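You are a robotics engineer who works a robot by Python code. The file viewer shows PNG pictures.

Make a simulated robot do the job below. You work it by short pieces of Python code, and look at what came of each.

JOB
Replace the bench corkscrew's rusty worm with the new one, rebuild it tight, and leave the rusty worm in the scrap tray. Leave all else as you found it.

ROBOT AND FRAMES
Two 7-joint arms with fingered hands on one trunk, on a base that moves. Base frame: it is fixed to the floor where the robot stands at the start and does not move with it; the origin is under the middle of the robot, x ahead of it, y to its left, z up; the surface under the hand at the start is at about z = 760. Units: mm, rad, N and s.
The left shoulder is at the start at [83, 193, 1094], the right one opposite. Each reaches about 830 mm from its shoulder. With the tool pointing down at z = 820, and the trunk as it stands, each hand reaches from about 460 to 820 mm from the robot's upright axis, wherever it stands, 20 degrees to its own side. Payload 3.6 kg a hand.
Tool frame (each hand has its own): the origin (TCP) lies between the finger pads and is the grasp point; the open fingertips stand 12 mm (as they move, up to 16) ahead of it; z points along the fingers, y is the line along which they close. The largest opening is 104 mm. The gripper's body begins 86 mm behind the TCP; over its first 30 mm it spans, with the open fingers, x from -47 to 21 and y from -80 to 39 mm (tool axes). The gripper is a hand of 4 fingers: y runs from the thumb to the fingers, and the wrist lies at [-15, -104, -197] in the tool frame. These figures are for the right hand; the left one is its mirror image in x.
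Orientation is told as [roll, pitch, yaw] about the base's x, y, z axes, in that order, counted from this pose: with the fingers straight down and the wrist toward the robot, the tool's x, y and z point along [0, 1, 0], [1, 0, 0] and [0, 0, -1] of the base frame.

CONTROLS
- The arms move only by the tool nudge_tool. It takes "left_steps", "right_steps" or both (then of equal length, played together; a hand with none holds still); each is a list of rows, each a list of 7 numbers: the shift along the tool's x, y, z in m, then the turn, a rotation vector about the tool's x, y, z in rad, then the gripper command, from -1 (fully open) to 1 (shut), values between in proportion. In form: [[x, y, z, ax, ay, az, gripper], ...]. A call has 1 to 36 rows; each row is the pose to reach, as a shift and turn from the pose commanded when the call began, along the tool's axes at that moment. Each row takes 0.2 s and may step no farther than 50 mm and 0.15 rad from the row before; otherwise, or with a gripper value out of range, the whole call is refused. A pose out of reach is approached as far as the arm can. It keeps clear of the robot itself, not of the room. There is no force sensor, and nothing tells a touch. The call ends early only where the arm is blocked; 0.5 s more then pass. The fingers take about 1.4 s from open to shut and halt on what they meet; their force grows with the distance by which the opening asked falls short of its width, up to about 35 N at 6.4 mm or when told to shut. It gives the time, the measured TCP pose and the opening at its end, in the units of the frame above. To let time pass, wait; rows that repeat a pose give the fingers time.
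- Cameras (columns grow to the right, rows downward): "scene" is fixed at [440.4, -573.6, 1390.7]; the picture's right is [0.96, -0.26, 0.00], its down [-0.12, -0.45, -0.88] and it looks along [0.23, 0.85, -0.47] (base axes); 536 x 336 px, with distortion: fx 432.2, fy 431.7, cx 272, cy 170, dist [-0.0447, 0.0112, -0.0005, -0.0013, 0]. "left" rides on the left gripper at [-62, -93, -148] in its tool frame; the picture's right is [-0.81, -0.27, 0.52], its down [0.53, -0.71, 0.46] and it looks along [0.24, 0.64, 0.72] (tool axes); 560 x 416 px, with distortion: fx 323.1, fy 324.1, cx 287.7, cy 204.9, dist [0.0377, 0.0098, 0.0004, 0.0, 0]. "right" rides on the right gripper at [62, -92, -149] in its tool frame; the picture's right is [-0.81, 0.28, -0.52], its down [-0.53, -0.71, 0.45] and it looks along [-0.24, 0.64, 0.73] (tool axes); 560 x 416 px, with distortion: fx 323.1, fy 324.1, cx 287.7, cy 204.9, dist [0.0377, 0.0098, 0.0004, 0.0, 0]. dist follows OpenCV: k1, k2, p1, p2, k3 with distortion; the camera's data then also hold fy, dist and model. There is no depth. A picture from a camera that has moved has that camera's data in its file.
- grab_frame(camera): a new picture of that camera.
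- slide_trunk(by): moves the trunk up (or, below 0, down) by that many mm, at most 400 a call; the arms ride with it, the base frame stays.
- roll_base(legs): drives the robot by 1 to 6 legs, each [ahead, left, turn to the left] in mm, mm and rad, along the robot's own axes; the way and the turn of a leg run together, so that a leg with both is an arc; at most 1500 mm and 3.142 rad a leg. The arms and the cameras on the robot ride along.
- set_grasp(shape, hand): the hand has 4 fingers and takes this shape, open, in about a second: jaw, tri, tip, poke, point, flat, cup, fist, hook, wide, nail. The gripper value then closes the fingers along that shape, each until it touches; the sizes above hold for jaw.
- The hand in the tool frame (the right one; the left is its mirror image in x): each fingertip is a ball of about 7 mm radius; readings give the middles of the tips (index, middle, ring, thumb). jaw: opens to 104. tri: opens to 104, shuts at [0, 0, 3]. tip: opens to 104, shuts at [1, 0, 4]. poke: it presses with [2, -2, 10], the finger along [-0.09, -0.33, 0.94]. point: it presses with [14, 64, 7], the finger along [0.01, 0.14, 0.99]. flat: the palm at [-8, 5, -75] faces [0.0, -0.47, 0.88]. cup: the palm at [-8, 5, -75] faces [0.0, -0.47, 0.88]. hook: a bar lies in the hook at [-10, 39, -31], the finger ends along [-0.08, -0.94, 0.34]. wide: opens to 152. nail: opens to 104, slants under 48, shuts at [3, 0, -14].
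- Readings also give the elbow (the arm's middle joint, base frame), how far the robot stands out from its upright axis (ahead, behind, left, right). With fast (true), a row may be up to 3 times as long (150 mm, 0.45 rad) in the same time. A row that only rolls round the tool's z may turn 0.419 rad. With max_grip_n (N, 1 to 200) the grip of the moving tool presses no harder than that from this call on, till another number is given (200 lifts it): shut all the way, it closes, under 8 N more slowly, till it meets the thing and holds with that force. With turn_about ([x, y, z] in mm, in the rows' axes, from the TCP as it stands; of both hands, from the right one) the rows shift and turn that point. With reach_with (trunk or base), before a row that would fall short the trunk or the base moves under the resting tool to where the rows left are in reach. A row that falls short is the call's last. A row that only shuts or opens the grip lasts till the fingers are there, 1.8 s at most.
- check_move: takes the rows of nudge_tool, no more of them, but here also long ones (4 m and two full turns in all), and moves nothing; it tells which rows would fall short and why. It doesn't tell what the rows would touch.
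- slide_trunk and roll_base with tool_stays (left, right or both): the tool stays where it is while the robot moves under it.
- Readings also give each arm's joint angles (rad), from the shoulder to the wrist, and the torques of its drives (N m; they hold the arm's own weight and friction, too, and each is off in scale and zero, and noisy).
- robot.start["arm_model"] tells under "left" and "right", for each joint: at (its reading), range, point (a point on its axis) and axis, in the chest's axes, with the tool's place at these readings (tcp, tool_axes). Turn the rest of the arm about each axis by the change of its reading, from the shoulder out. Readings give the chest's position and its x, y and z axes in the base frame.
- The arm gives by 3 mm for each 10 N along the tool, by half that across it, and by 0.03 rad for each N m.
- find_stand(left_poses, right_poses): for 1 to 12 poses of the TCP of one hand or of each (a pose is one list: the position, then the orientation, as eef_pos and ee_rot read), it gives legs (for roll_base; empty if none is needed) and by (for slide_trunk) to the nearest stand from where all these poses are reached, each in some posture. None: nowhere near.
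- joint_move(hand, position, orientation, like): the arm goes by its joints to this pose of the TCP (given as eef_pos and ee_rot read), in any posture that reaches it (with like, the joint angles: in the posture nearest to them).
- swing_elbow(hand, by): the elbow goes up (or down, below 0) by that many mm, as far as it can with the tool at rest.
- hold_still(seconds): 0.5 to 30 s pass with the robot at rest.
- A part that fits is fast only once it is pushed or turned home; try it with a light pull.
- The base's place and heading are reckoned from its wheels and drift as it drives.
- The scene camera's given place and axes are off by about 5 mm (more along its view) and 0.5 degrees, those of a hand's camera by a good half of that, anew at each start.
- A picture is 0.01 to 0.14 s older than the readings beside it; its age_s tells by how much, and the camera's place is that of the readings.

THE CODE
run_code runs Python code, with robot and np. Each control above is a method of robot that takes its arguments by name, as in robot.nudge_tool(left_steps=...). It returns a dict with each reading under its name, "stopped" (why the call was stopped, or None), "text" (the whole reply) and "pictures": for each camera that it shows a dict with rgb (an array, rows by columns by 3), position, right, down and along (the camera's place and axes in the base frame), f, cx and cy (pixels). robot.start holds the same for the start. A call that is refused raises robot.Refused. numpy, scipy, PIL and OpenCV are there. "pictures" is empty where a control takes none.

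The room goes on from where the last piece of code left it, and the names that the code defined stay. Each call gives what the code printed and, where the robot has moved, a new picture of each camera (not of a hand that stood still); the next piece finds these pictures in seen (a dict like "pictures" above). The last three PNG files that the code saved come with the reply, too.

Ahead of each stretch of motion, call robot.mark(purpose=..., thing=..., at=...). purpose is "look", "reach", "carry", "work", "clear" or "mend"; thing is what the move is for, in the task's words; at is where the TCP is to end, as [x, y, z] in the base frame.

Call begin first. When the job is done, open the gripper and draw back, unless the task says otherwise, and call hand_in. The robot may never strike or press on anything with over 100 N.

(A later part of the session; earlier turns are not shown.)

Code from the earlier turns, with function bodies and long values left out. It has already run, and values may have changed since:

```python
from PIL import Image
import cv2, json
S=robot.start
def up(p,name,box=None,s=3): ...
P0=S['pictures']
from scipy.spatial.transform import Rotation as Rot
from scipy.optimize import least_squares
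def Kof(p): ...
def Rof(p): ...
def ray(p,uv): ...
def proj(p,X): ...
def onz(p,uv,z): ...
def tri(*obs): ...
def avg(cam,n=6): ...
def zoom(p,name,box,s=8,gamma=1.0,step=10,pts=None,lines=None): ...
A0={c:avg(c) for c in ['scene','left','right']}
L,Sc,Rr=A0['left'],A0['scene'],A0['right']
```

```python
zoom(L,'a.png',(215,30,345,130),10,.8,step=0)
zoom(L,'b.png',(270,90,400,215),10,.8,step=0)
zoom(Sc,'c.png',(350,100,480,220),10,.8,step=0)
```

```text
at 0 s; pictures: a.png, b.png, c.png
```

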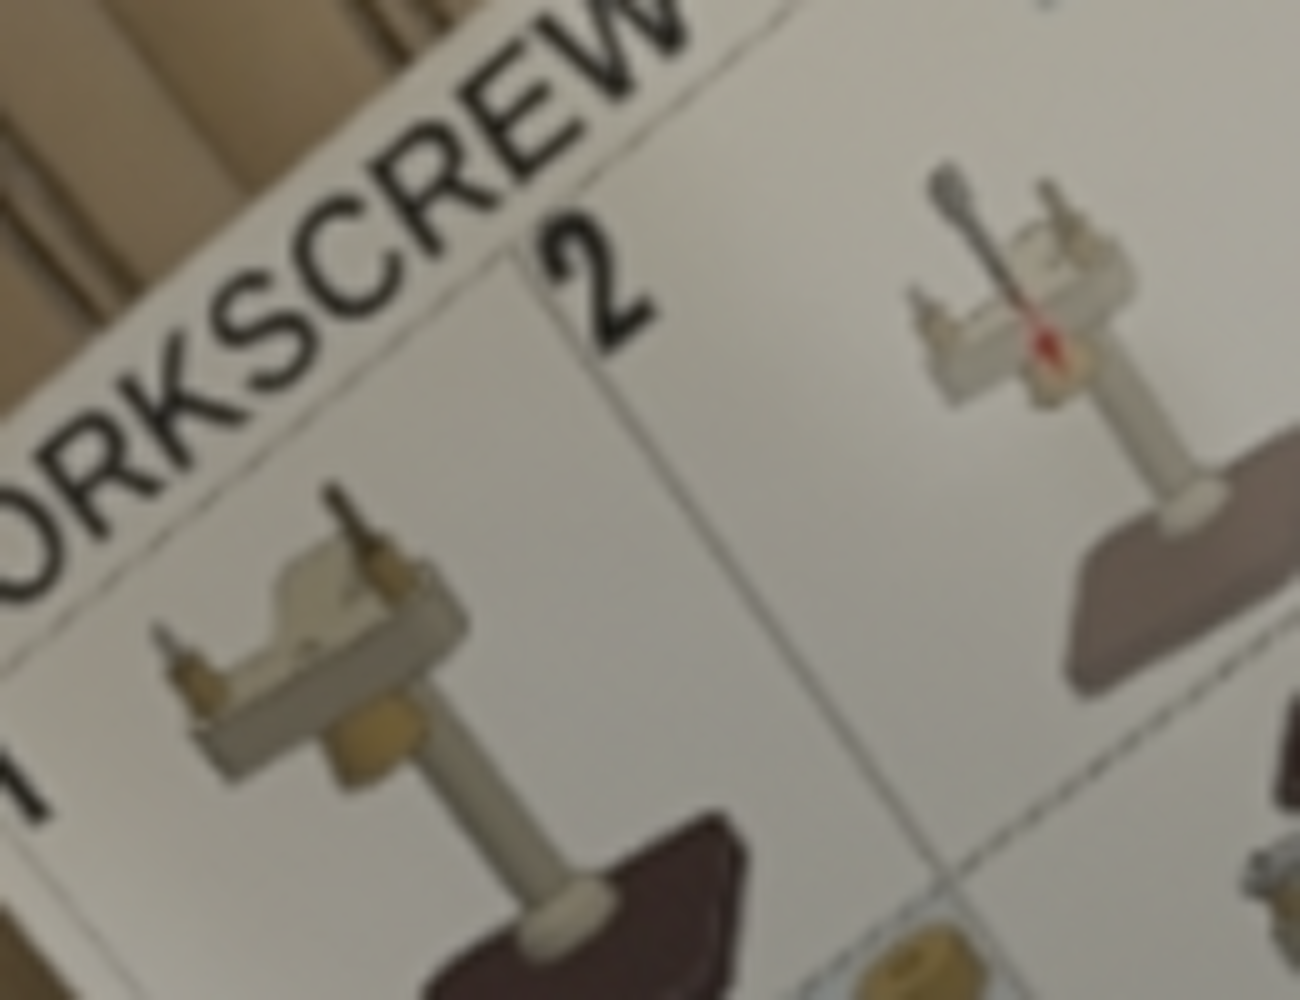

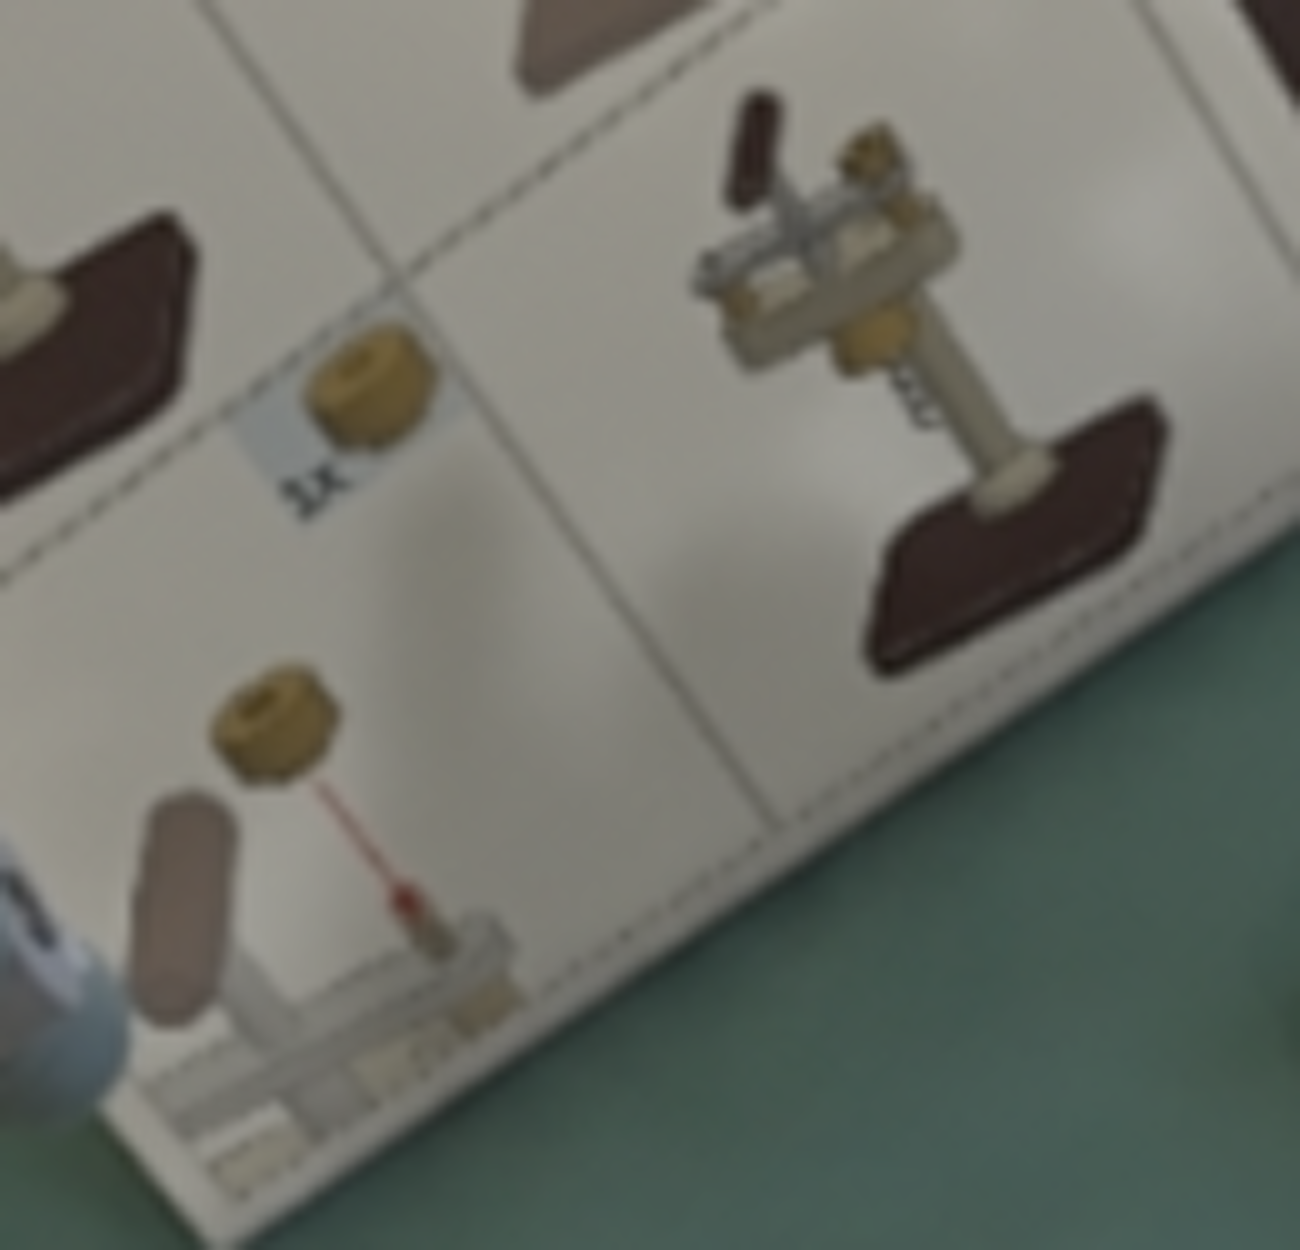

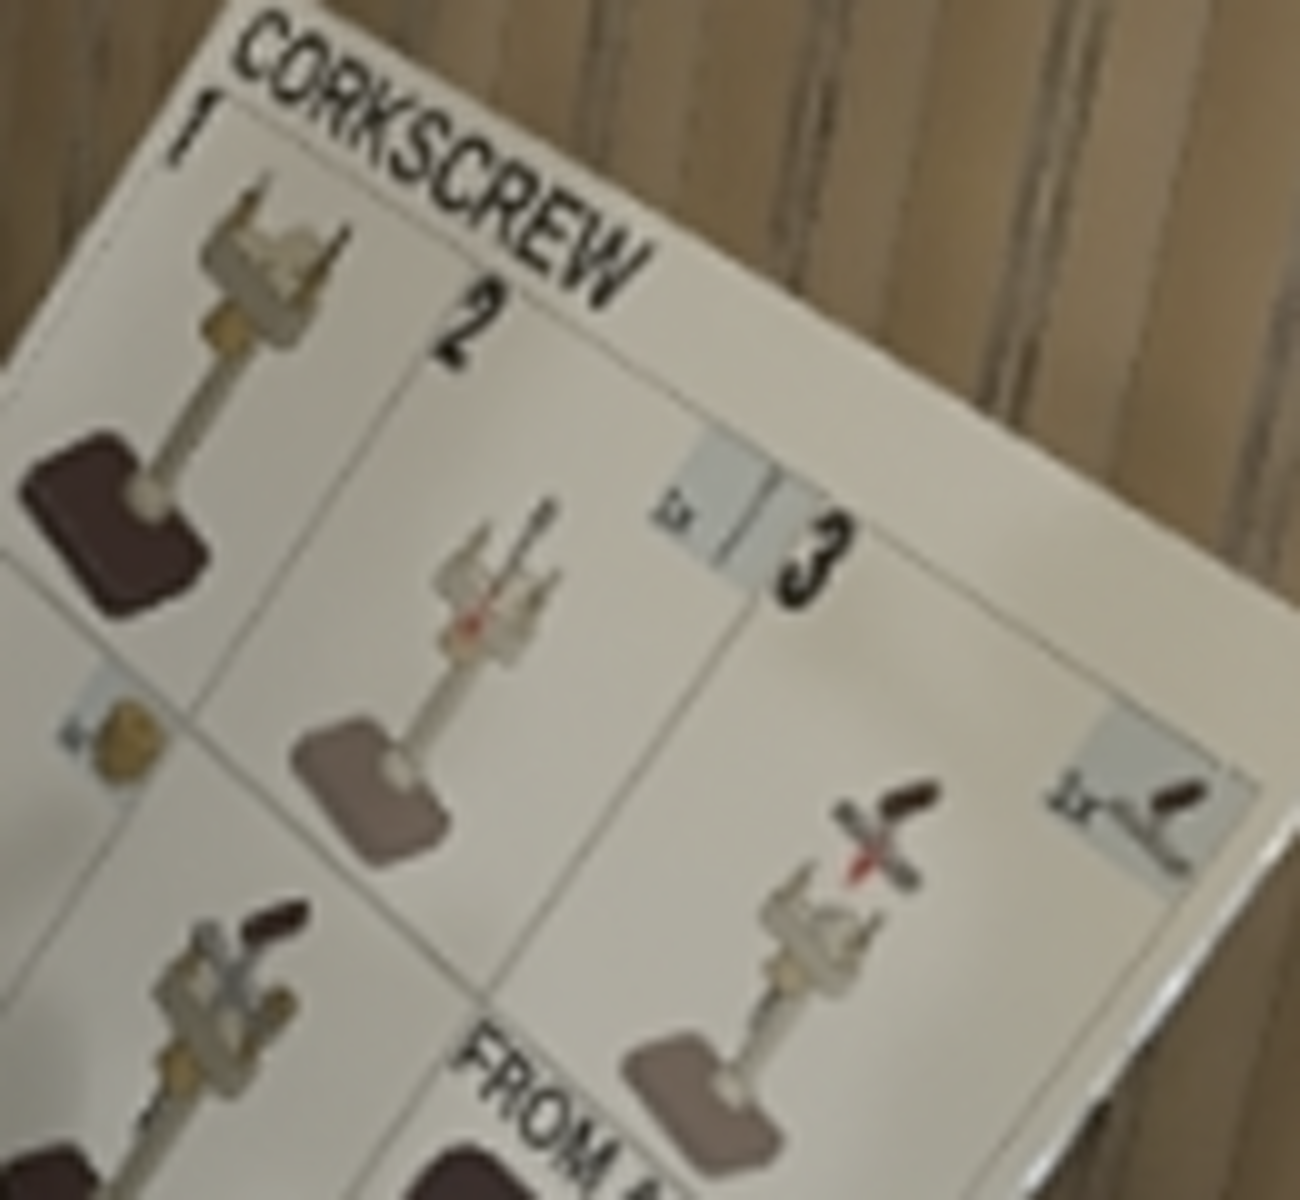

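```python
def circ(c,r,n=48):
    t=np.linspace(0,2*np.pi,n); return np.array(c)+np.c_[r*np.cos(t),r*np.sin(t),0*t]
def onvert(p,uv,xy):
    o,d=ray(p,uv); t=np.dot(np.array(xy)-o[:2],d[:2])/np.dot(d[:2],d[:2]); X=o+t*d
    return X, np.cross(d[:2]/np.linalg.norm(d[:2]),np.array(xy)-o[:2])
print('nut top L,R',tri((L,(497.5,46.8)),(Rr,(123.5,0))))
print('spacer R bottom',tri((L,(499,79)),(Rr,(119,35)),(Sc,(309.7,204.5))))
print('spacer L bottom',tri((L,(426.5,134.5)),(Sc,(289.5,182))))
print('worm head bottom',tri((L,(462,107.5)),(Rr,(73.5,7)),(Sc,(299,193))))
print('stem bottom',tri((L,(457.5,90.5)),(Sc,(300,180.5))))
print('handle far end',tri((L,(424,46)),(Sc,(322,158))))
print('column top',tri((L,(428,86)),(Sc,(325,187.5))))
for z in (985,988,991):
    pts=[(480.8,53),(489,42),(504,35.7),(514.5,41),(508,51),(494,57.5)]
    print(z,np.array([onz(L,q,z)[:2] for q in pts]).round(1).tolist())
for z in (970,973): print('pin base',onz(L,(421.3,118.5),z),'stem',onz(L,(457.5,90.5),z))
```

```text
nut top L,R (array([686.68,  72.43, 989.33]), [array([0.6, 2.2]), array([ 1.5, -1.7])])
spacer R bottom (array([688.9 ,  72.92, 948.16]), [array([-1.2, -0.2]), array([ 1.4, -2.5]), array([-1.4,  1.6])])
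spacer L bottom (array([678.15, 164.21, 950.38]), [array([-1.5, -1.7]), array([-0.9,  0.9])])
worm head bottom (array([683.03, 118.  , 948.11]), [array([-0.8, -0.3]), array([ 0.9, -3.1]), array([-1.1,  1.7])])
stem bottom (array([684.8 , 118.99, 977.19]), [array([-1.7, -1.9]), array([-1.,  1.])])
handle far end (array([ 729.48,  122.71, 1017.6 ]), [array([-2. , -2.5]), array([-1.1,  1.4])])
column top (array([741.44, 124.36, 950.33]), [array([-0.9, -1.1]), array([-0.6,  0.7])])
985 [[700.1, 81.3], [706.7, 68.3], [701.8, 56.4], [687.3, 56.2], [680.9, 66.9], [684.2, 78.4]]
988 [[697.1, 83.0], [703.6, 70.2], [698.8, 58.4], [684.5, 58.2], [678.2, 68.8], [681.4, 80.2]]
991 [[694.1, 84.7], [700.6, 72.1], [695.8, 60.4], [681.6, 60.2], [675.4, 70.7], [678.6, 81.9]]
pin base [682.45 161.74 970.  ] stem [687.6  116.34 970.  ]
pin base [679.79 162.58 973.  ] stem [684.89 117.64 973.  ]
at 0 s; pictures: none, as the robot has not moved
```

```python
print('table edge',onz(L,(445,411),760),onz(L,(557,327),760),onz(Rr,(2,237),760),onz(Rr,(245,325),760))
d=np.deg2rad
RP=[[689,72,985,0,0,d(-35)],[689,72,985,0,0,d(45)],[689,72,1040,0,0,d(6)],[684,118,1018,0,0,d(96.5)],[684,118,1070,0,0,d(96.5)],[620,-40,772,0,0,0]]
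LP=[[684,118,958,0,0,d(6)],[684,118,1110,0,0,d(6)],[610,490,820,0,0,0],[612,282,885,0,0,0],[612,282,1020,0,0,0]]
for kw in (dict(right_poses=RP),dict(left_poses=LP),dict(left_poses=LP,right_poses=RP)):
    r=robot.find_stand(**kw); print(r if not isinstance(r,dict) else r.get('text'))
```

```text
table edge [448.36 322.33 760.  ] [482.81 161.8  760.  ] [501.7   63.41 760.  ] [ 537.71 -247.17  760.  ]
legs: [[225.0, 75.0, 0.0]]
by: 0.0
legs: [[75.0, 0.0, 0.0]]
by: 0.0
legs: [[225.0, 0.0, 0.0]]
by: 100.0
at 0 s; pictures: scene
```

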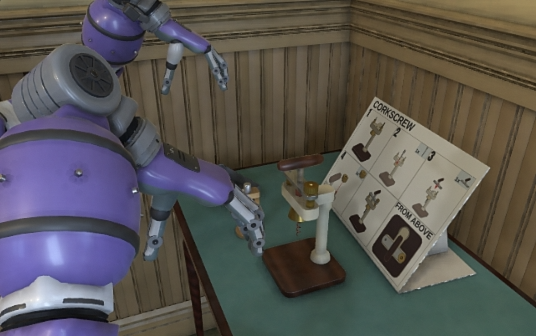

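```python
AM=S['arm_model']
R0=np.array([[0,1,0],[1,0,0],[0,0,-1.]]).T
def Rt(rpy): return Rot.from_euler('xyz',rpy).as_matrix()@R0
def rpy_of(R): return Rot.from_matrix(R@R0.T).as_euler('xyz')
def rod(a,t):
    a=np.array(a,float);a/=np.linalg.norm(a);K=np.array([[0,-a[2],a[1]],[a[2],0,-a[0]],[-a[1],a[0],0]]);return np.eye(3)+np.sin(t)*K+(1-np.cos(t))*K@K
def fk(h,q,full=False):
    m=AM[h];R=np.eye(3);t=np.zeros(3);P=[];Ax=[]
    for i in range(7):
        p=np.array(m['point'][i]);P.append(R@p+t);Ax.append(R@np.array(m['axis'][i]))
        Ri=rod(m['axis'][i],q[i]-m['at'][i]); t=t+R@(p-Ri@p); R=R@Ri
    X=R@np.array(m['tcp'])+t; Rr_=R@np.array(m['tool_axes']).T
    return (X,Rr_,np.array(P),np.array(Ax)) if full else (X,Rr_)
def chest(r): return np.array(r['chest position']),np.array(r['chest axes']).T
def ik(h,X,R,q0,ch,marg=0.03):
    cp,cR=ch; Xc=cR.T@(np.array(X)-cp); Rc=cR.T@R
    rg=np.array(AM[h]['range']);lo,hi=rg[:,0]+marg,rg[:,1]-marg
    q0=np.clip(q0,lo+1e-4,hi-1e-4)
    def f(q):
        x,r=fk(h,q); return np.r_[x-Xc,200*Rot.from_matrix(r@Rc.T).as_rotvec(),0.5*(q-q0)]
    def J(q):
        x,r,P,A=fk(h,q,True); return np.vstack([np.cross(A,x-P).T,200*A.T,0.5*np.eye(7)])
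    s=least_squares(f,q0,J,bounds=(lo,hi),max_nfev=60)
    return s.x,np.linalg.norm(s.fun[:6])
cp,cR=chest(S)
for h in('left','right'):
    x,r=fk(h,S[h+'_joint angles']);print(cR@x+cp,rpy_of(cR@r))
def chest_at(bx,by,th,dz=0,pitch=None):
    Rz=rod([0,0,1],th); c=cR if pitch is None else rod([0,1,0],pitch)
    return Rz@(cp+[0,0,dz])+[bx,by,0],Rz@c
def test(ch,verbose=False):
    out=[]
    for h,PP in(('right',RP),('left',LP)):
        for p in PP:
            q,e=ik(h,p[:3],Rt(p[3:]),np.array(S[h+'_joint angles']),ch); out.append(round(e))
            if verbose: print(h,np.round(p,1),q,round(e,1))
    return out
for bx,by,th in[(0,0,0),(100,0,0),(100,75,0),(150,75,0),(150,100,.12),(180,60,.12),(225,0,0),(120,120,.12)]:
    for dz in (0,100): print(bx,by,th,dz,test(chest_at(bx,by,th,dz)))
```

```text
[ 510.39  307.52 1120.13] [ 0. -0.  0.]
[ 465.69 -149.73 1071.47] [-0. -0.  0.]
0 0 0 0 [3, 20, 0, 148, 157, 0, 0, 0, 0, 0, 0]
0 0 0 100 [0, 15, 0, 59, 140, 0, 0, 0, 0, 0, 0]
100 0 0 0 [0, 0, 0, 114, 122, 0, 0, 0, 0, 0, 0]
100 0 0 100 [0, 0, 0, 98, 107, 0, 0, 0, 0, 0, 0]
100 75 0 0 [0, 0, 0, 122, 131, 0, 0, 0, 0, 0, 0]
100 75 0 100 [0, 0, 0, 38, 38, 0, 0, 0, 0, 0, 0]
150 75 0 0 [0, 0, 0, 106, 111, 0, 0, 0, 0, 0, 0]
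150 75 0 100 [0, 0, 0, 31, 97, 0, 0, 0, 0, 0, 0]
150 100 0.12 0 [0, 0, 0, 105, 108, 0, 0, 0, 0, 0, 0]
150 100 0.12 100 [0, 0, 0, 83, 96, 6, 0, 0, 0, 0, 0]
180 60 0.12 0 [0, 0, 0, 85, 87, 0, 0, 0, 0, 0, 0]
180 60 0.12 100 [0, 0, 0, 70, 80, 4, 0, 0, 0, 0, 0]
225 0 0 0 [0, 0, 0, 66, 69, 0, 0, 0, 0, 17, 0]
225 0 0 100 [0, 0, 0, 56, 62, 0, 0, 0, 0, 0, 16]
120 120 0.12 0 [0, 0, 0, 119, 125, 0, 0, 0, 0, 0, 0]
120 120 0.12 100 [0, 0, 0, 95, 107, 0, 0, 0, 0, 0, 0]
at 0 s; pictures: none, as the robot has not moved
```

```python
def sweep(h,X,yaws,ch,q=None,roll=0,pitch=0):
    q=np.array(S[h+'_joint angles']) if q is None else q
    for y in yaws:
        q,e=ik(h,X,Rt([roll,pitch,d(y)]),q,ch); el=ch[1]@fk(h,q,True)[2][3]+ch[0]
        print(h,y,q,round(e,1),el.round())
ch=chest_at(150,50,0,50)
sweep('right',[684,118,1020],[0,20,40,60,80,96],ch)
sweep('right',[684,118,1020],[0,-20,-40,-60,-84],ch)
sweep('left',[684,118,1020],[0,-20,-40,-60,-84],ch)
sweep('left',[684,118,1020],[0,20,40,60,80,96],ch)
```

```text
right 0 [ 2.03  0.17 -1.21  1.74 -2.3   1.84 -1.81] 0.0 [ 544. -167. 1119.]
right 20 [ 2.    0.26 -1.17  1.79 -2.21  1.64 -2.14] 0.0 [ 540. -196. 1111.]
right 40 [ 1.97  0.32 -1.12  1.76 -2.06  1.47 -2.52] 0.0 [ 535. -215. 1103.]
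right 60 [ 2.03  0.37 -1.19  1.66 -1.78  1.29 -2.94] 0.0 [ 533. -229. 1121.]
right 80 [ 2.38  0.44 -1.65  1.77 -1.57  0.89 -2.97] 50.6 [ 520. -249. 1209.]
right 96 [ 2.69  0.39 -2.07  1.91 -1.57  0.45 -2.97] 93.2 [ 495. -236. 1288.]
right 0 [ 2.03  0.17 -1.21  1.74 -2.3   1.84 -1.81] 0.0 [ 544. -167. 1119.]
right -20 [ 2.12  0.08 -1.31  1.63 -2.25  1.98 -1.47] 0.0 [ 546. -138. 1143.]
right -40 [ 2.3  -0.01 -1.52  1.46 -1.99  1.98 -1.1 ] 0.0 [ 540. -110. 1194.]
right -60 [ 2.42 -0.13 -1.69  1.25 -1.72  1.98 -0.83] 0.0 [ 528.  -74. 1225.]
right -84 [ 2.52 -0.29 -1.94  0.92 -1.36  1.98 -0.62] 0.0 [ 508.  -26. 1240.]
left 0 [ 1.77  0.46 -0.87  2.01  0.76 -1.95  1.05] 0.0 [ 509.  362. 1055.]
left -20 [ 1.73  0.54 -0.8   2.    0.92 -1.76  0.72] 0.0 [ 496.  384. 1050.]
left -40 [ 1.7   0.57 -0.73  1.93  1.11 -1.63  0.34] 0.0 [ 489.  394. 1046.]
left -60 [ 1.7   0.55 -0.69  1.8   1.31 -1.6  -0.06] 0.0 [ 491.  390. 1045.]
left -84 [ 1.73  0.48 -0.66  1.59  1.51 -1.69 -0.52] 0.0 [ 503.  371. 1050.]
left 0 [ 1.77  0.46 -0.87  2.01  0.76 -1.95  1.05] 0.0 [ 509.  362. 1055.]
left 20 [ 2.03  0.48 -1.2   1.95  0.91 -1.98  1.55] 0.0 [ 521.  363. 1122.]
left 40 [ 2.28  0.41 -1.49  1.84  1.14 -1.98  1.98] 0.0 [ 527.  342. 1186.]
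left 60 [ 2.43  0.31 -1.69  1.68  1.37 -1.98  2.31] 0.0 [ 528.  310. 1226.]
left 80 [ 2.52  0.2  -1.84  1.49  1.61 -1.98  2.57] 0.0 [ 526.  277. 1249.]
left 96 [ 2.56  0.12 -1.95  1.33  1.81 -1.98  2.73] 0.0 [ 524.  253. 1259.]
at 0 s; pictures: none, as the robot has not moved
```

```python
RP=[[689,72,1040,0,0,d(6)],[689,72,982,0,0,d(-40)],[689,72,982,0,0,d(45)],[620,-80,1040,0,0,d(0)]]
LP=[[684,118,1075,0,0,d(-84)],[684,118,1018,0,0,d(-84)],[725,320,808,0,0,d(-84)],[684,118,958,0,0,d(0)],[684,118,1100,0,0,d(0)],[620,490,880,0,0,0],[620,490,800,d(0),d(-60),0],[612,282,885,0,0,0],[612,282,1020,0,0,0]]
def test2(ch):
    out=[]
    for h,PP in(('right',RP),('left',LP)):
        q=np.array(S[h+'_joint angles'])
        for p in PP:
            q,e=ik(h,p[:3],Rt(p[3:]),q,ch); el=ch[1]@fk(h,q,True)[2][3]+ch[0]
            out.append('%d/%.1f/%.1f/%d'%(e,q[3],abs(q[5]),el[2]))
    return ' '.join(out)
for bx,by,th in[(80,0,0),(80,50,0),(120,0,0),(120,50,0),(160,0,0),(160,50,0),(120,20,.12)]:
    for dz in (0,50): print(bx,by,th,dz,test2(chest_at(bx,by,th,dz)))
```

```text
80 0 0 0 0/1.3/1.7/1119 0/1.1/2.0/1104 0/1.4/1.2/1119 0/1.9/1.6/1160 0/1.0/1.9/1095 0/1.1/1.9/1051 10/0.2/1.6/1049 118/0.1/1.6/1161 0/1.6/2.0/1087 0/1.5/1.5/936 0/1.5/0.8/799 0/2.1/2.0/850 0/2.0/2.0/989
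80 0 0 50 0/1.4/1.6/1137 0/1.1/1.9/1120 0/1.4/1.2/1122 0/2.0/1.7/1156 0/1.1/1.9/1107 0/1.2/1.8/1070 16/0.2/1.5/1074 122/0.1/1.5/1181 0/1.7/2.0/1087 0/1.5/1.4/960 0/1.3/0.9/848 0/2.0/1.9/875 0/2.0/2.0/985
80 50 0 0 0/1.5/1.7/1109 0/1.3/2.0/1109 0/1.4/1.3/1082 0/2.0/1.7/1111 0/1.0/1.9/1097 0/1.1/1.8/1052 0/0.3/1.6/1032 0/1.7/1.9/976 0/1.5/2.0/1095 0/1.7/1.6/922 0/1.6/0.3/881 0/2.1/1.7/937 0/2.0/2.0/1002
80 50 0 50 0/1.5/1.6/1128 0/1.3/2.0/1112 0/1.5/1.2/1101 0/2.0/1.7/1126 0/1.1/1.8/1109 0/1.2/1.7/1070 5/0.2/1.5/1072 0/1.7/1.9/961 0/1.6/2.0/1095 0/1.7/1.5/947 0/1.5/0.5/918 0/2.1/1.6/954 0/2.1/1.9/1012
120 0 0 0 0/1.5/1.8/1114 0/1.3/2.0/1133 0/1.6/1.3/1098 0/2.1/1.8/1139 0/1.3/1.9/1073 0/1.4/1.8/1033 0/0.7/1.7/994 0/1.9/1.9/966 0/1.7/2.0/1102 0/1.7/1.6/916 0/1.6/1.0/791 0/2.2/2.0/845 0/2.1/2.0/995
120 0 0 50 0/1.6/1.7/1132 0/1.3/2.0/1140 0/1.6/1.0/1178 0/2.1/1.5/1223 0/1.4/1.9/1084 0/1.4/1.8/1048 0/0.6/1.6/1032 0/2.0/1.9/974 0/1.8/2.0/1103 0/1.7/1.5/948 0/1.4/1.0/841 0/2.2/1.9/861 0/2.2/2.0/990
120 50 0 0 0/1.6/1.8/1104 0/1.5/2.0/1135 0/1.6/1.2/1114 0/2.1/1.6/1152 0/1.3/1.9/1071 0/1.4/1.8/1030 0/0.9/1.7/972 0/1.9/1.9/980 0/1.7/2.0/1113 0/1.8/1.6/905 0/1.7/0.3/888 0/2.3/0.9/1200 0/2.2/1.1/1233
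120 50 0 50 0/1.7/1.7/1123 0/1.5/2.0/1141 0/1.7/0.9/1197 0/2.2/1.4/1232 0/1.4/1.8/1086 0/1.4/1.8/1049 0/0.8/1.6/1009 0/1.9/1.9/991 0/1.8/2.0/1115 0/1.8/1.5/938 0/1.6/0.5/924 0/2.2/1.6/950 0/2.2/2.0/1006
160 0 0 0 0/1.7/1.9/1111 0/1.5/2.0/1156 0/1.7/1.1/1165 0/2.2/1.5/1217 0/1.5/2.0/1050 0/1.6/1.9/1010 0/1.1/1.7/961 0/2.1/2.0/971 0/1.9/2.0/1118 0/1.8/0.8/1103 0/1.6/1.2/1063 0/2.4/1.2/1087 0/2.3/1.5/1112
160 0 0 50 0/1.8/1.8/1128 0/1.5/2.0/1164 0/1.8/1.0/1177 0/2.3/1.6/1225 0/1.6/1.9/1067 0/1.6/1.8/1031 0/1.0/1.6/997 0/2.1/2.0/956 0/2.0/2.0/1120 0/1.8/0.7/1153 0/1.5/1.3/1075 0/2.3/1.1/1125 0/2.3/1.4/1149
160 50 0 0 0/1.8/1.9/1102 0/1.6/2.0/1157 0/1.8/1.3/1105 0/2.3/1.7/1147 0/1.5/1.9/1056 0/1.6/1.8/1015 0/1.2/1.6/951 0/2.1/2.0/988 0/1.8/2.0/1131 0/2.0/1.6/906 0/1.8/0.8/785 0/2.4/2.0/858 0/2.3/2.0/1021
160 50 0 50 0/1.9/1.8/1120 0/1.7/2.0/1165 0/1.9/1.0/1190 0/2.3/1.5/1224 0/1.6/1.8/1069 0/1.6/1.8/1033 0/1.1/1.6/985 0/2.1/1.9/988 0/1.9/2.0/1135 0/2.0/1.4/966 0/1.6/0.5/937 0/2.4/1.6/959 0/2.4/2.0/1016
120 20 0.12 0 0/1.7/1.8/1102 0/1.5/2.0/1148 0/1.7/1.2/1111 0/2.2/1.7/1148 0/1.1/1.9/1085 0/1.2/1.8/1041 0/0.6/1.7/1008 0/1.8/2.0/951 0/1.6/2.0/1098 0/1.7/1.4/950 0/1.6/0.4/901 0/2.2/1.6/937 0/2.1/2.0/1004
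120 20 0.12 50 0/1.8/1.8/1121 0/1.5/2.0/1155 0/1.8/0.8/1220 0/2.3/1.4/1250 0/1.2/1.8/1098 0/1.3/1.8/1060 0/0.3/1.6/1065 0/1.8/1.9/971 0/1.7/2.0/1099 0/1.7/1.4/968 0/1.4/0.5/934 0/2.1/1.5/970 0/2.1/1.8/1026
at 0 s; pictures: none, as the robot has not moved
```

```python
robot.mark(purpose='reach',thing="corkscrew's nut",at=[689,72,982])
r=robot.roll_base(legs=[[120,30,0]]); print(r['stopped'])
r=robot.set_grasp(shape='tri',hand='right'); print(r['text'])
last=r
```

```text
None
time: 2.5
left_eef_pos: [632.9, 336.7, 1119.8]
left_ee_rot: [0.0, -0.001, 0.0]
left_width: 103.5
left_shape: jaw
left_fingertips: [[-6.3, 58.0, 3.6], [10.9, 59.8, 3.9], [28.5, 60.3, 0.4], [-0.8, -59.2, 1.9]]
left_joint angles: [1.955, 0.932, -0.473, 1.826, 1.176, -2.011, 0.539]
left_joint torques: [10.01, 0.21, 3.49, 0.65, -0.35, 0.88, 0.13]
left_elbow: [403.7, 465.4, 1081.8]
right_eef_pos: [590.0, -122.5, 1070.1]
right_ee_rot: [0.0, -0.001, -0.002]
right_width: 102.0
right_shape: tri
right_fingertips: [[9.3, 58.5, 2.7], [-9.5, 58.7, 3.8], [-25.1, -7.4, -50.6], [-0.1, -58.8, 1.8]]
right_joint angles: [2.073, 0.771, -0.81, 2.182, -1.887, 2.007, -1.998]
right_joint torques: [13.69, -0.32, 5.78, -3.52, -0.48, -0.27, 0.0]
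right_elbow: [444.4, -367.5, 1094.9]
trunk travel left (down, up): [-325.0, 211.0]
robot x, y, heading: [120.3, 27.0, -0.002]
stands out: [587.0, 279.0, 513.0, 470.0]
chest position: [188.9, 28.6, 1106.4]
chest axes: [[0.8388, -0.0009, -0.5444], [0.0011, 1.0, 0.0], [0.5444, -0.0006, 0.8388]]
at 3 s; pictures: scene, right, left
```

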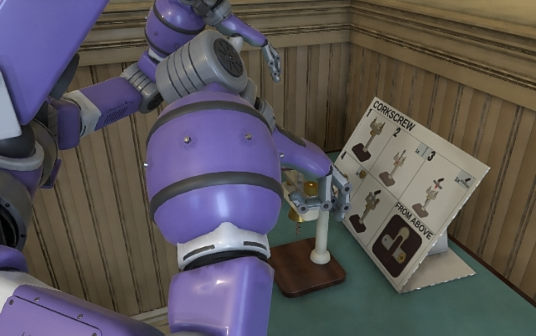

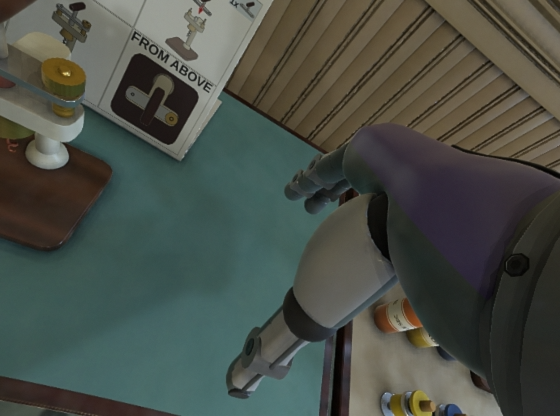

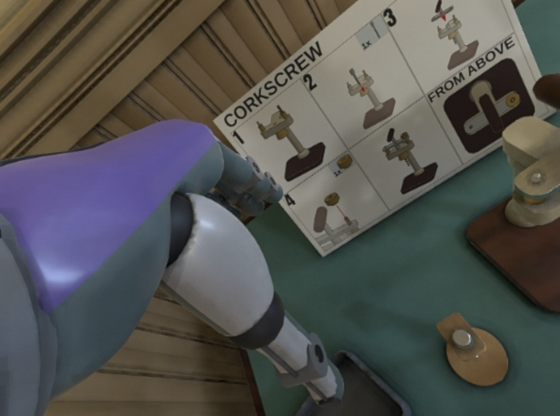

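```python
from scipy.spatial.transform import Slerp
A1={c:avg(c,4) for c in ['left','right']}
def meas(r,h): return np.array(r[h+'_eef_pos'],float),Rt(r[h+'_ee_rot'])
cmd={h:meas(last,h) for h in('left','right')}
grip={'left':-1.,'right':-1.}
def g_of(w): return float(np.clip(1-w/51.5,-1,1))
def seg(p0,p1,n=None,vmax=40,wmax=0.13,ease=True):
    (X0,Ra,g0),(X1,Rb,g1)=p0,p1
    X0=np.array(X0,float);X1=np.array(X1,float)
    rv=Rot.from_matrix(Rb@Ra.T).as_rotvec()
    if n is None: n=max(1,int(np.ceil(max(np.linalg.norm(X1-X0)/vmax,np.linalg.norm(rv)/wmax)*(1.25 if ease else 1))))
    out=[]
    for i in range(1,n+1):
        t=i/n; s=(0.6*t+0.4*(3*t*t-2*t**3)) if ease else t
        out.append((X0+(X1-X0)*s,Rot.from_rotvec(rv*s).as_matrix()@Ra,g0+(g1-g0)*t))
    return out
def here(h): return (cmd[h][0].copy(),cmd[h][1].copy(),grip[h])
def rows_of(h,poses):
    X0,Ra=cmd[h]
    return [[*(Ra.T@(np.array(X)-X0)/1000).tolist(),*Rot.from_matrix(Ra.T@R).as_rotvec().tolist(),float(g)] for X,R,g in poses]
LOG=[]
def show(r,h):
    X,R=meas(r,h)
    print(h,'t',r['time'],'pos',X,'rpy deg',np.rad2deg(r[h+'_ee_rot']),'w',r[h+'_width'],'| err',X-cmd[h][0],np.rad2deg(Rot.from_matrix(R@cmd[h][1].T).as_rotvec()))
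    print('   q',r[h+'_joint angles'],'tq',r[h+'_joint torques'],'tips',r[h+'_fingertips'],'elbow',r[h+'_elbow'])
def play(left=None,right=None,check=False,quiet=False,**kw):
    global last
    P={h:p for h,p in(('left',left),('right',right)) if p}
    n=max(len(p) for p in P.values())
    P={h:p+[p[-1]]*(n-len(p)) for h,p in P.items()}
    a={h+'_steps':rows_of(h,p) for h,p in P.items()}
    if check:
        r=robot.check_move(**a); print(n,'rows:',r['text']); return r
    r=robot.nudge_tool(**a,**kw); last=r; LOG.append(r)
    for h,p in P.items():
        cmd[h]=(np.array(p[-1][0],float),p[-1][1]); grip[h]=p[-1][2]
        if not quiet: show(r,h)
    if r['stopped']: print('STOPPED',r['stopped']); print(r['text'])
    return r
def Ry(y,roll=0,pitch=0): return Rt([d(roll),d(pitch),d(y)])
p=seg(here('right'),([689,72,1048],Ry(-20),g_of(42)))
play(right=p,check=True)
r=play(right=p)
B1=avg('right',4); zoom(B1,'a.png',(200,150,440,400),5,.7,step=20)
```

```text
7 rows: every row is in reach
right fingertips at the last pose, as now bent (base frame): [[745.0, 61.0, 1046.0], [740.0, 44.0, 1045.0], [671.0, 51.0, 1100.0], [632.0, 92.0, 1047.0]]
right t 4.4 pos [ 686.    69.5 1050.4] rpy deg [ -0.4    0.   -20.05] w 45.0 | err [-3.  -2.5  2.4] [-0.38  0.14 -0.05]
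   q [2.503, 0.147, -1.536, 1.485, -1.871, 1.754, -1.527] tq [17.29, 1.95, 7.15, -4.16, -0.71, -0.04, 0.1] tips [[9.0, 29.4, 4.1], [-9.0, 29.3, 4.4], [-25.7, -7.1, -54.8], [0.6, -31.7, 2.5]] elbow [498.4, -178.1, 1206.0]
at 4 s; pictures: scene, right, a.png
```

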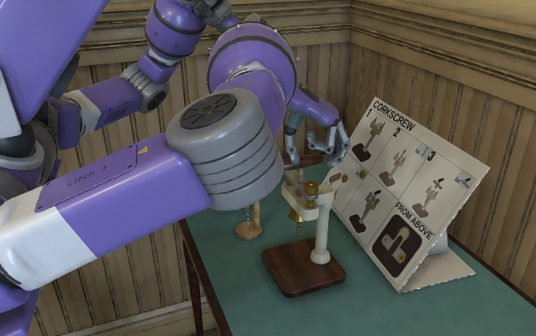

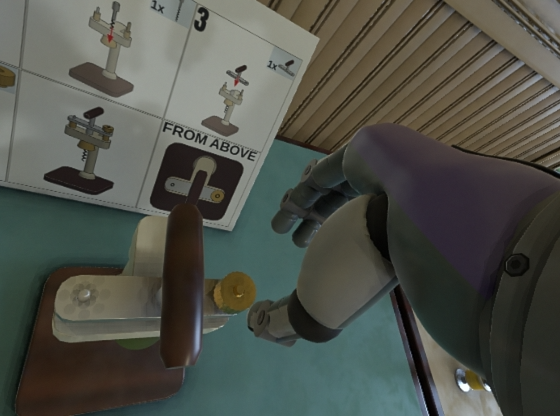

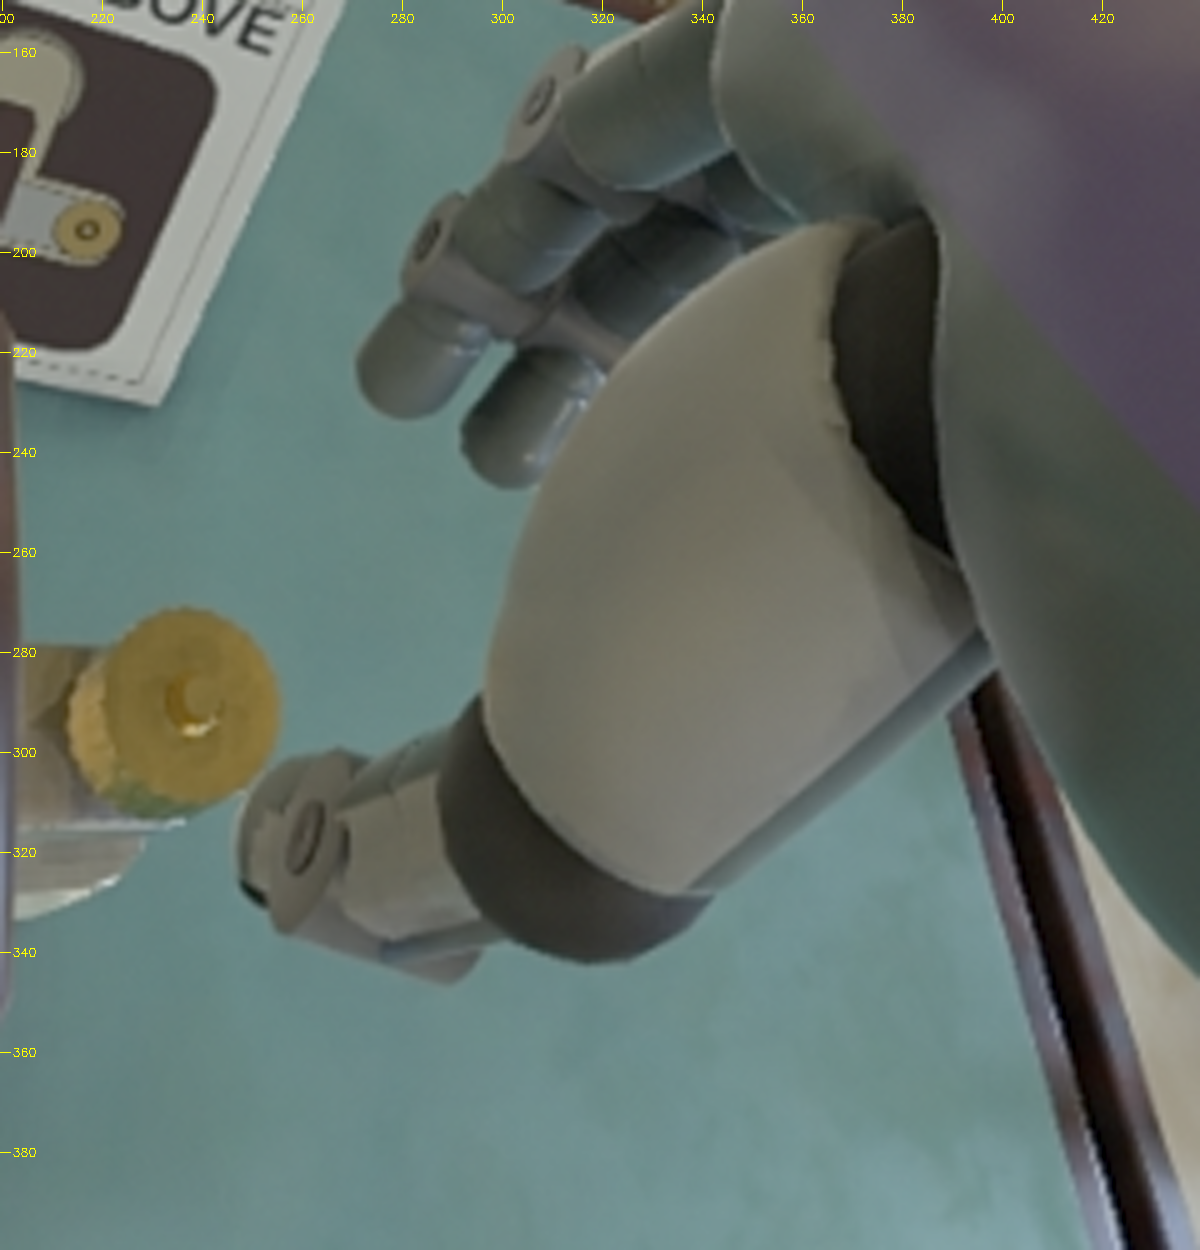

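```python
def camrel(p,r,h):
    X,R=meas(r,h); return R.T@(p['position']-X), Rof(p)@R
print(camrel(B1,last,'right'), camrel(S['pictures']['right'],S,'right'))
def tips_w(r,h):
    X,R=meas(r,h); return X+np.array(r[h+'_fingertips'])@R.T
T=tips_w(last,'right'); print(T, proj(B1,T))
def fkw(r,h):
    c,R=chest(r); x,rr=fk(h,r[h+'_joint angles']); return R@x+c, np.rad2deg(rpy_of(R@rr))
print(fkw(last,'right'), last['chest position'], last['robot x, y, heading'], last['left_eef_pos'])
zoom(B1,'a.png',(40,195,270,375),6,.7,pts=proj(B1,T))
zoom(A1['right'],'b.png',(0,20,120,180),8,.7)
C1=avg('scene',4); zoom(C1,'c.png',(265,100,365,230),10,.7,pts=proj(C1,T))
```

```text
(array([  61.03,  -92.39, -150.13]), array([[-0.81,  0.27, -0.52],
       [-0.53, -0.72,  0.45],
       [-0.24,  0.64,  0.73]])) (array([  63.8 ,  -93.55, -148.59]), array([[-0.81,  0.27, -0.52],
       [-0.53, -0.71,  0.45],
       [-0.24,  0.64,  0.72]]))
[[ 716.69   67.85 1046.24]
 [ 710.43   50.97 1046.06]
 [ 670.65   48.15 1105.38]
 [ 656.42   80.92 1047.9 ]] [[281.35 221.72]
 [303.94 236.61]
 [387.32 268.46]
 [261.8  319.67]]
(array([ 686.4 ,   68.94, 1049.89]), array([ -0.4 ,   0.16, -20.23])) [189.2, 28.7, 1105.6] [120.3, 27.0, -0.002] [632.9, 336.7, 1119.7]
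at 4 s; pictures: a.png, b.png, c.png
```

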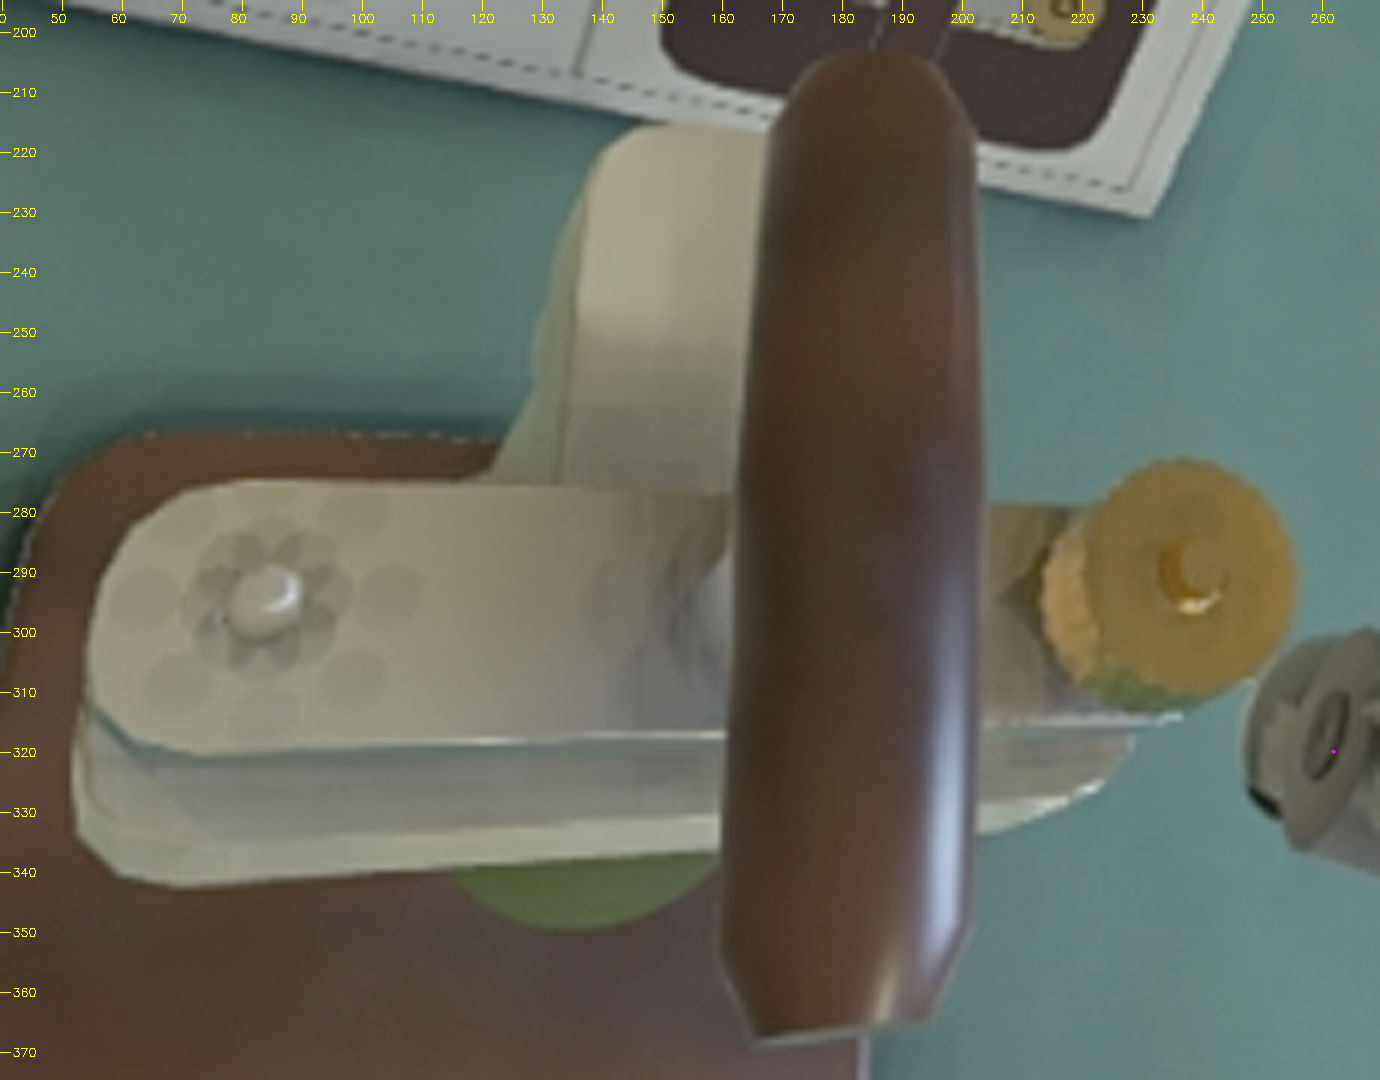

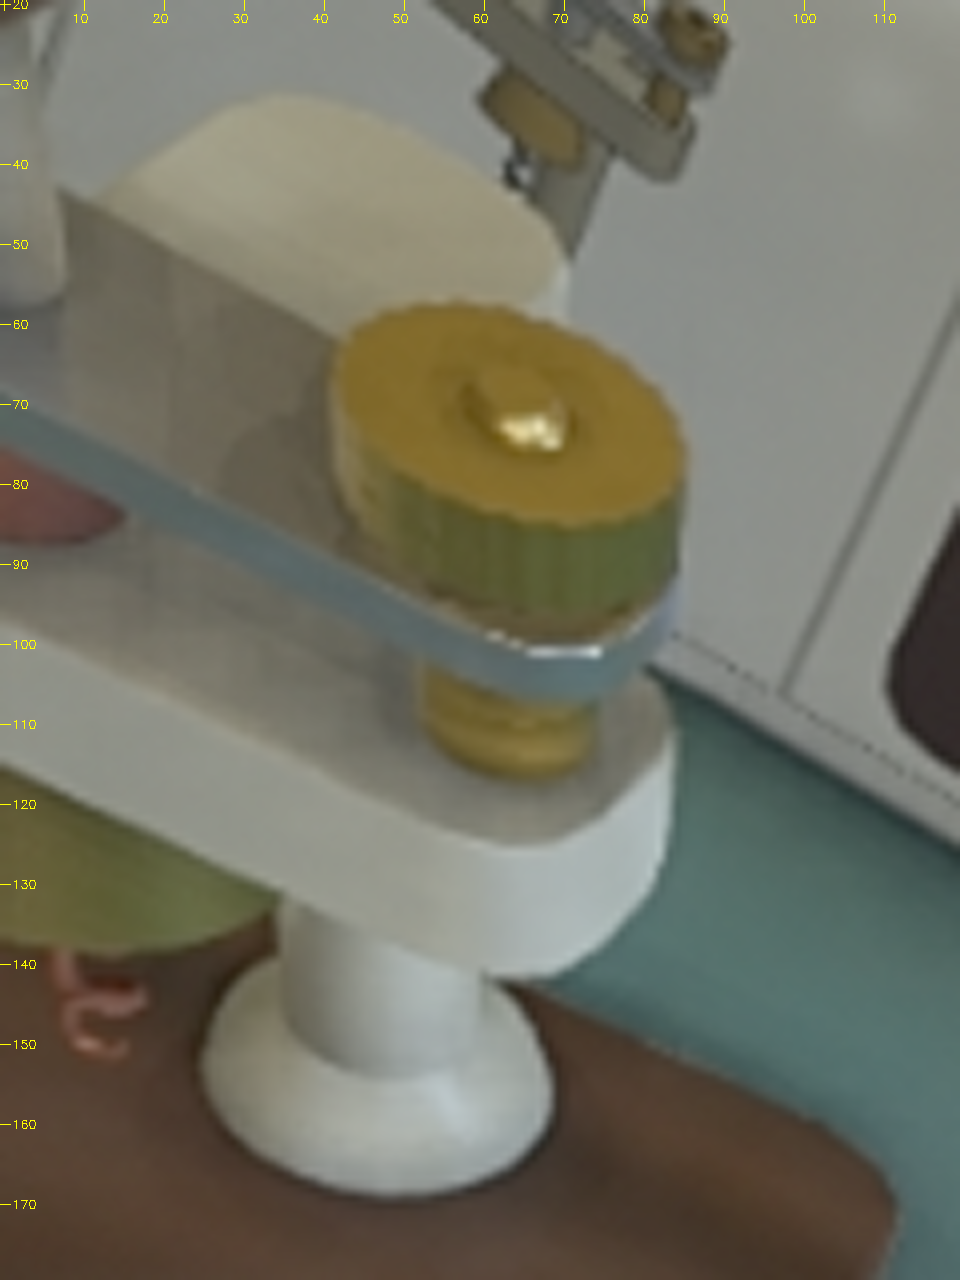

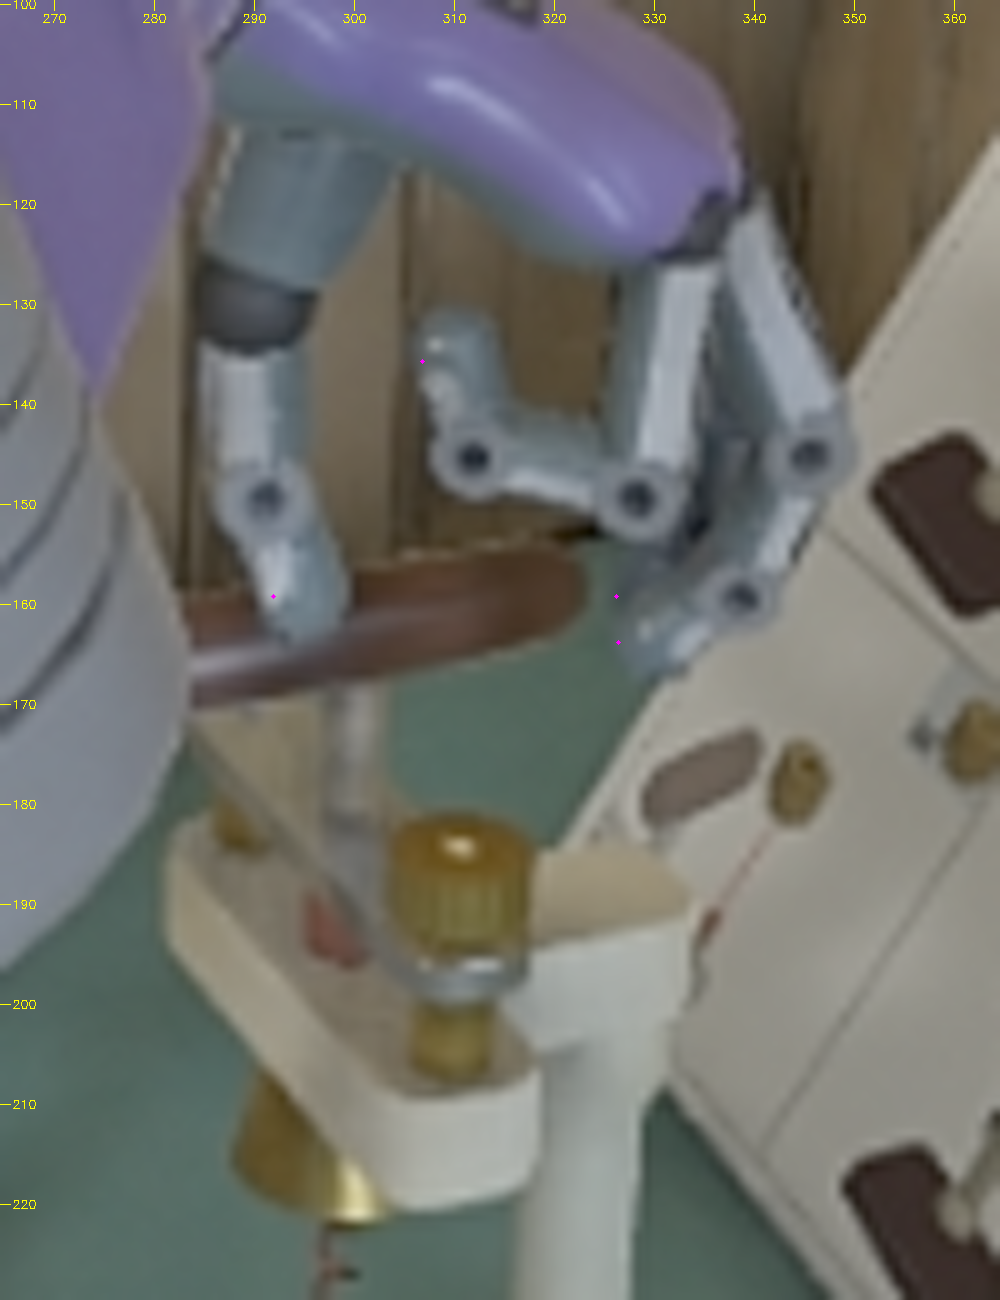

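```python
def toolpt(p,r,h,uv,xplane):
    X,R=meas(r,h); o,dd=ray(p,uv); o=R.T@(o-X); dd=R.T@dd; return o+dd*(xplane-o[0])/dd[0]
for n,uv,x in[('mid tip',(329.5,164),-9),('mid DIP',(338.7,159.3),-17),('mid PIP',(345.8,145),-17),('th tip',(295,159.3),0),('th IP',(291,149.2),-9),('th MCP',(290,129.5),0),('ring PIP',(328.3,149),-36),('ring DIP',(312,145.3),-34),('knuckle',(337,120),-25)]:
    print(n,toolpt(C1,last,'right',(uv[0]-3,uv[1]),x))
for n,uv,x in[('idx tip',(280.5,223.5),9),('mid tip',(302,237.5),-9),('idx DIP',(285,197.5),17),('idx PIP',(307.5,169.5),17),('th IP',(260.5,317.5),9)]:
    print(n,toolpt(B1,last,'right',uv,x))
a=A1['right']
print('nut top',tri((B1,(238,290.8)),(a,(63.7,71.3))))
print('stud top',tri((B1,(240.3,289.3)),(a,(64,68.5))))
print('nut top w L',tri((B1,(238,290.8)),(L,(497.5,46.8))),tri((B1,(238,290.8)),(Rr,(123.5,0))))
zoom(A1['left'],'a.png',(460,60,560,240),7,.7)
zoom(B1,'b.png',(200,255,280,335),14,.7,step=5)
```

```text
mid tip [-9.   29.6   4.81]
mid DIP [-17.    44.33  -8.88]
mid PIP [-17.    54.42 -36.22]
th tip [  0.   -31.35   2.53]
th IP [ -9.   -38.43 -21.11]
th MCP [  0.   -41.17 -54.17]
ring PIP [-36.    24.43 -36.33]
ring DIP [-34.    -2.7  -41.11]
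knuckle [-25.    36.15 -83.66]
idx tip [ 9.   28.08  4.4 ]
mid tip [-9.   29.79  6.9 ]
idx DIP [17.   35.62 -9.73]
idx PIP [ 17.    44.94 -30.03]
th IP [  9.   -38.63 -16.38]
nut top (array([686.32,  72.02, 994.08]), [array([-0.,  0.]), array([ 0., -0.])])
stud top (array([686.46,  71.78, 997.1 ]), [array([-0.1,  0.2]), array([ 0.2, -0.1])])
nut top w L (array([687.14,  71.86, 991.97]), [array([-1. , -0.3]), array([ 0.8, -0.5])]) (array([686.35,  71.46, 988.85]), [array([-2.3,  2. ]), array([ 2.2, -0.4])])
at 4 s; pictures: a.png, b.png
```

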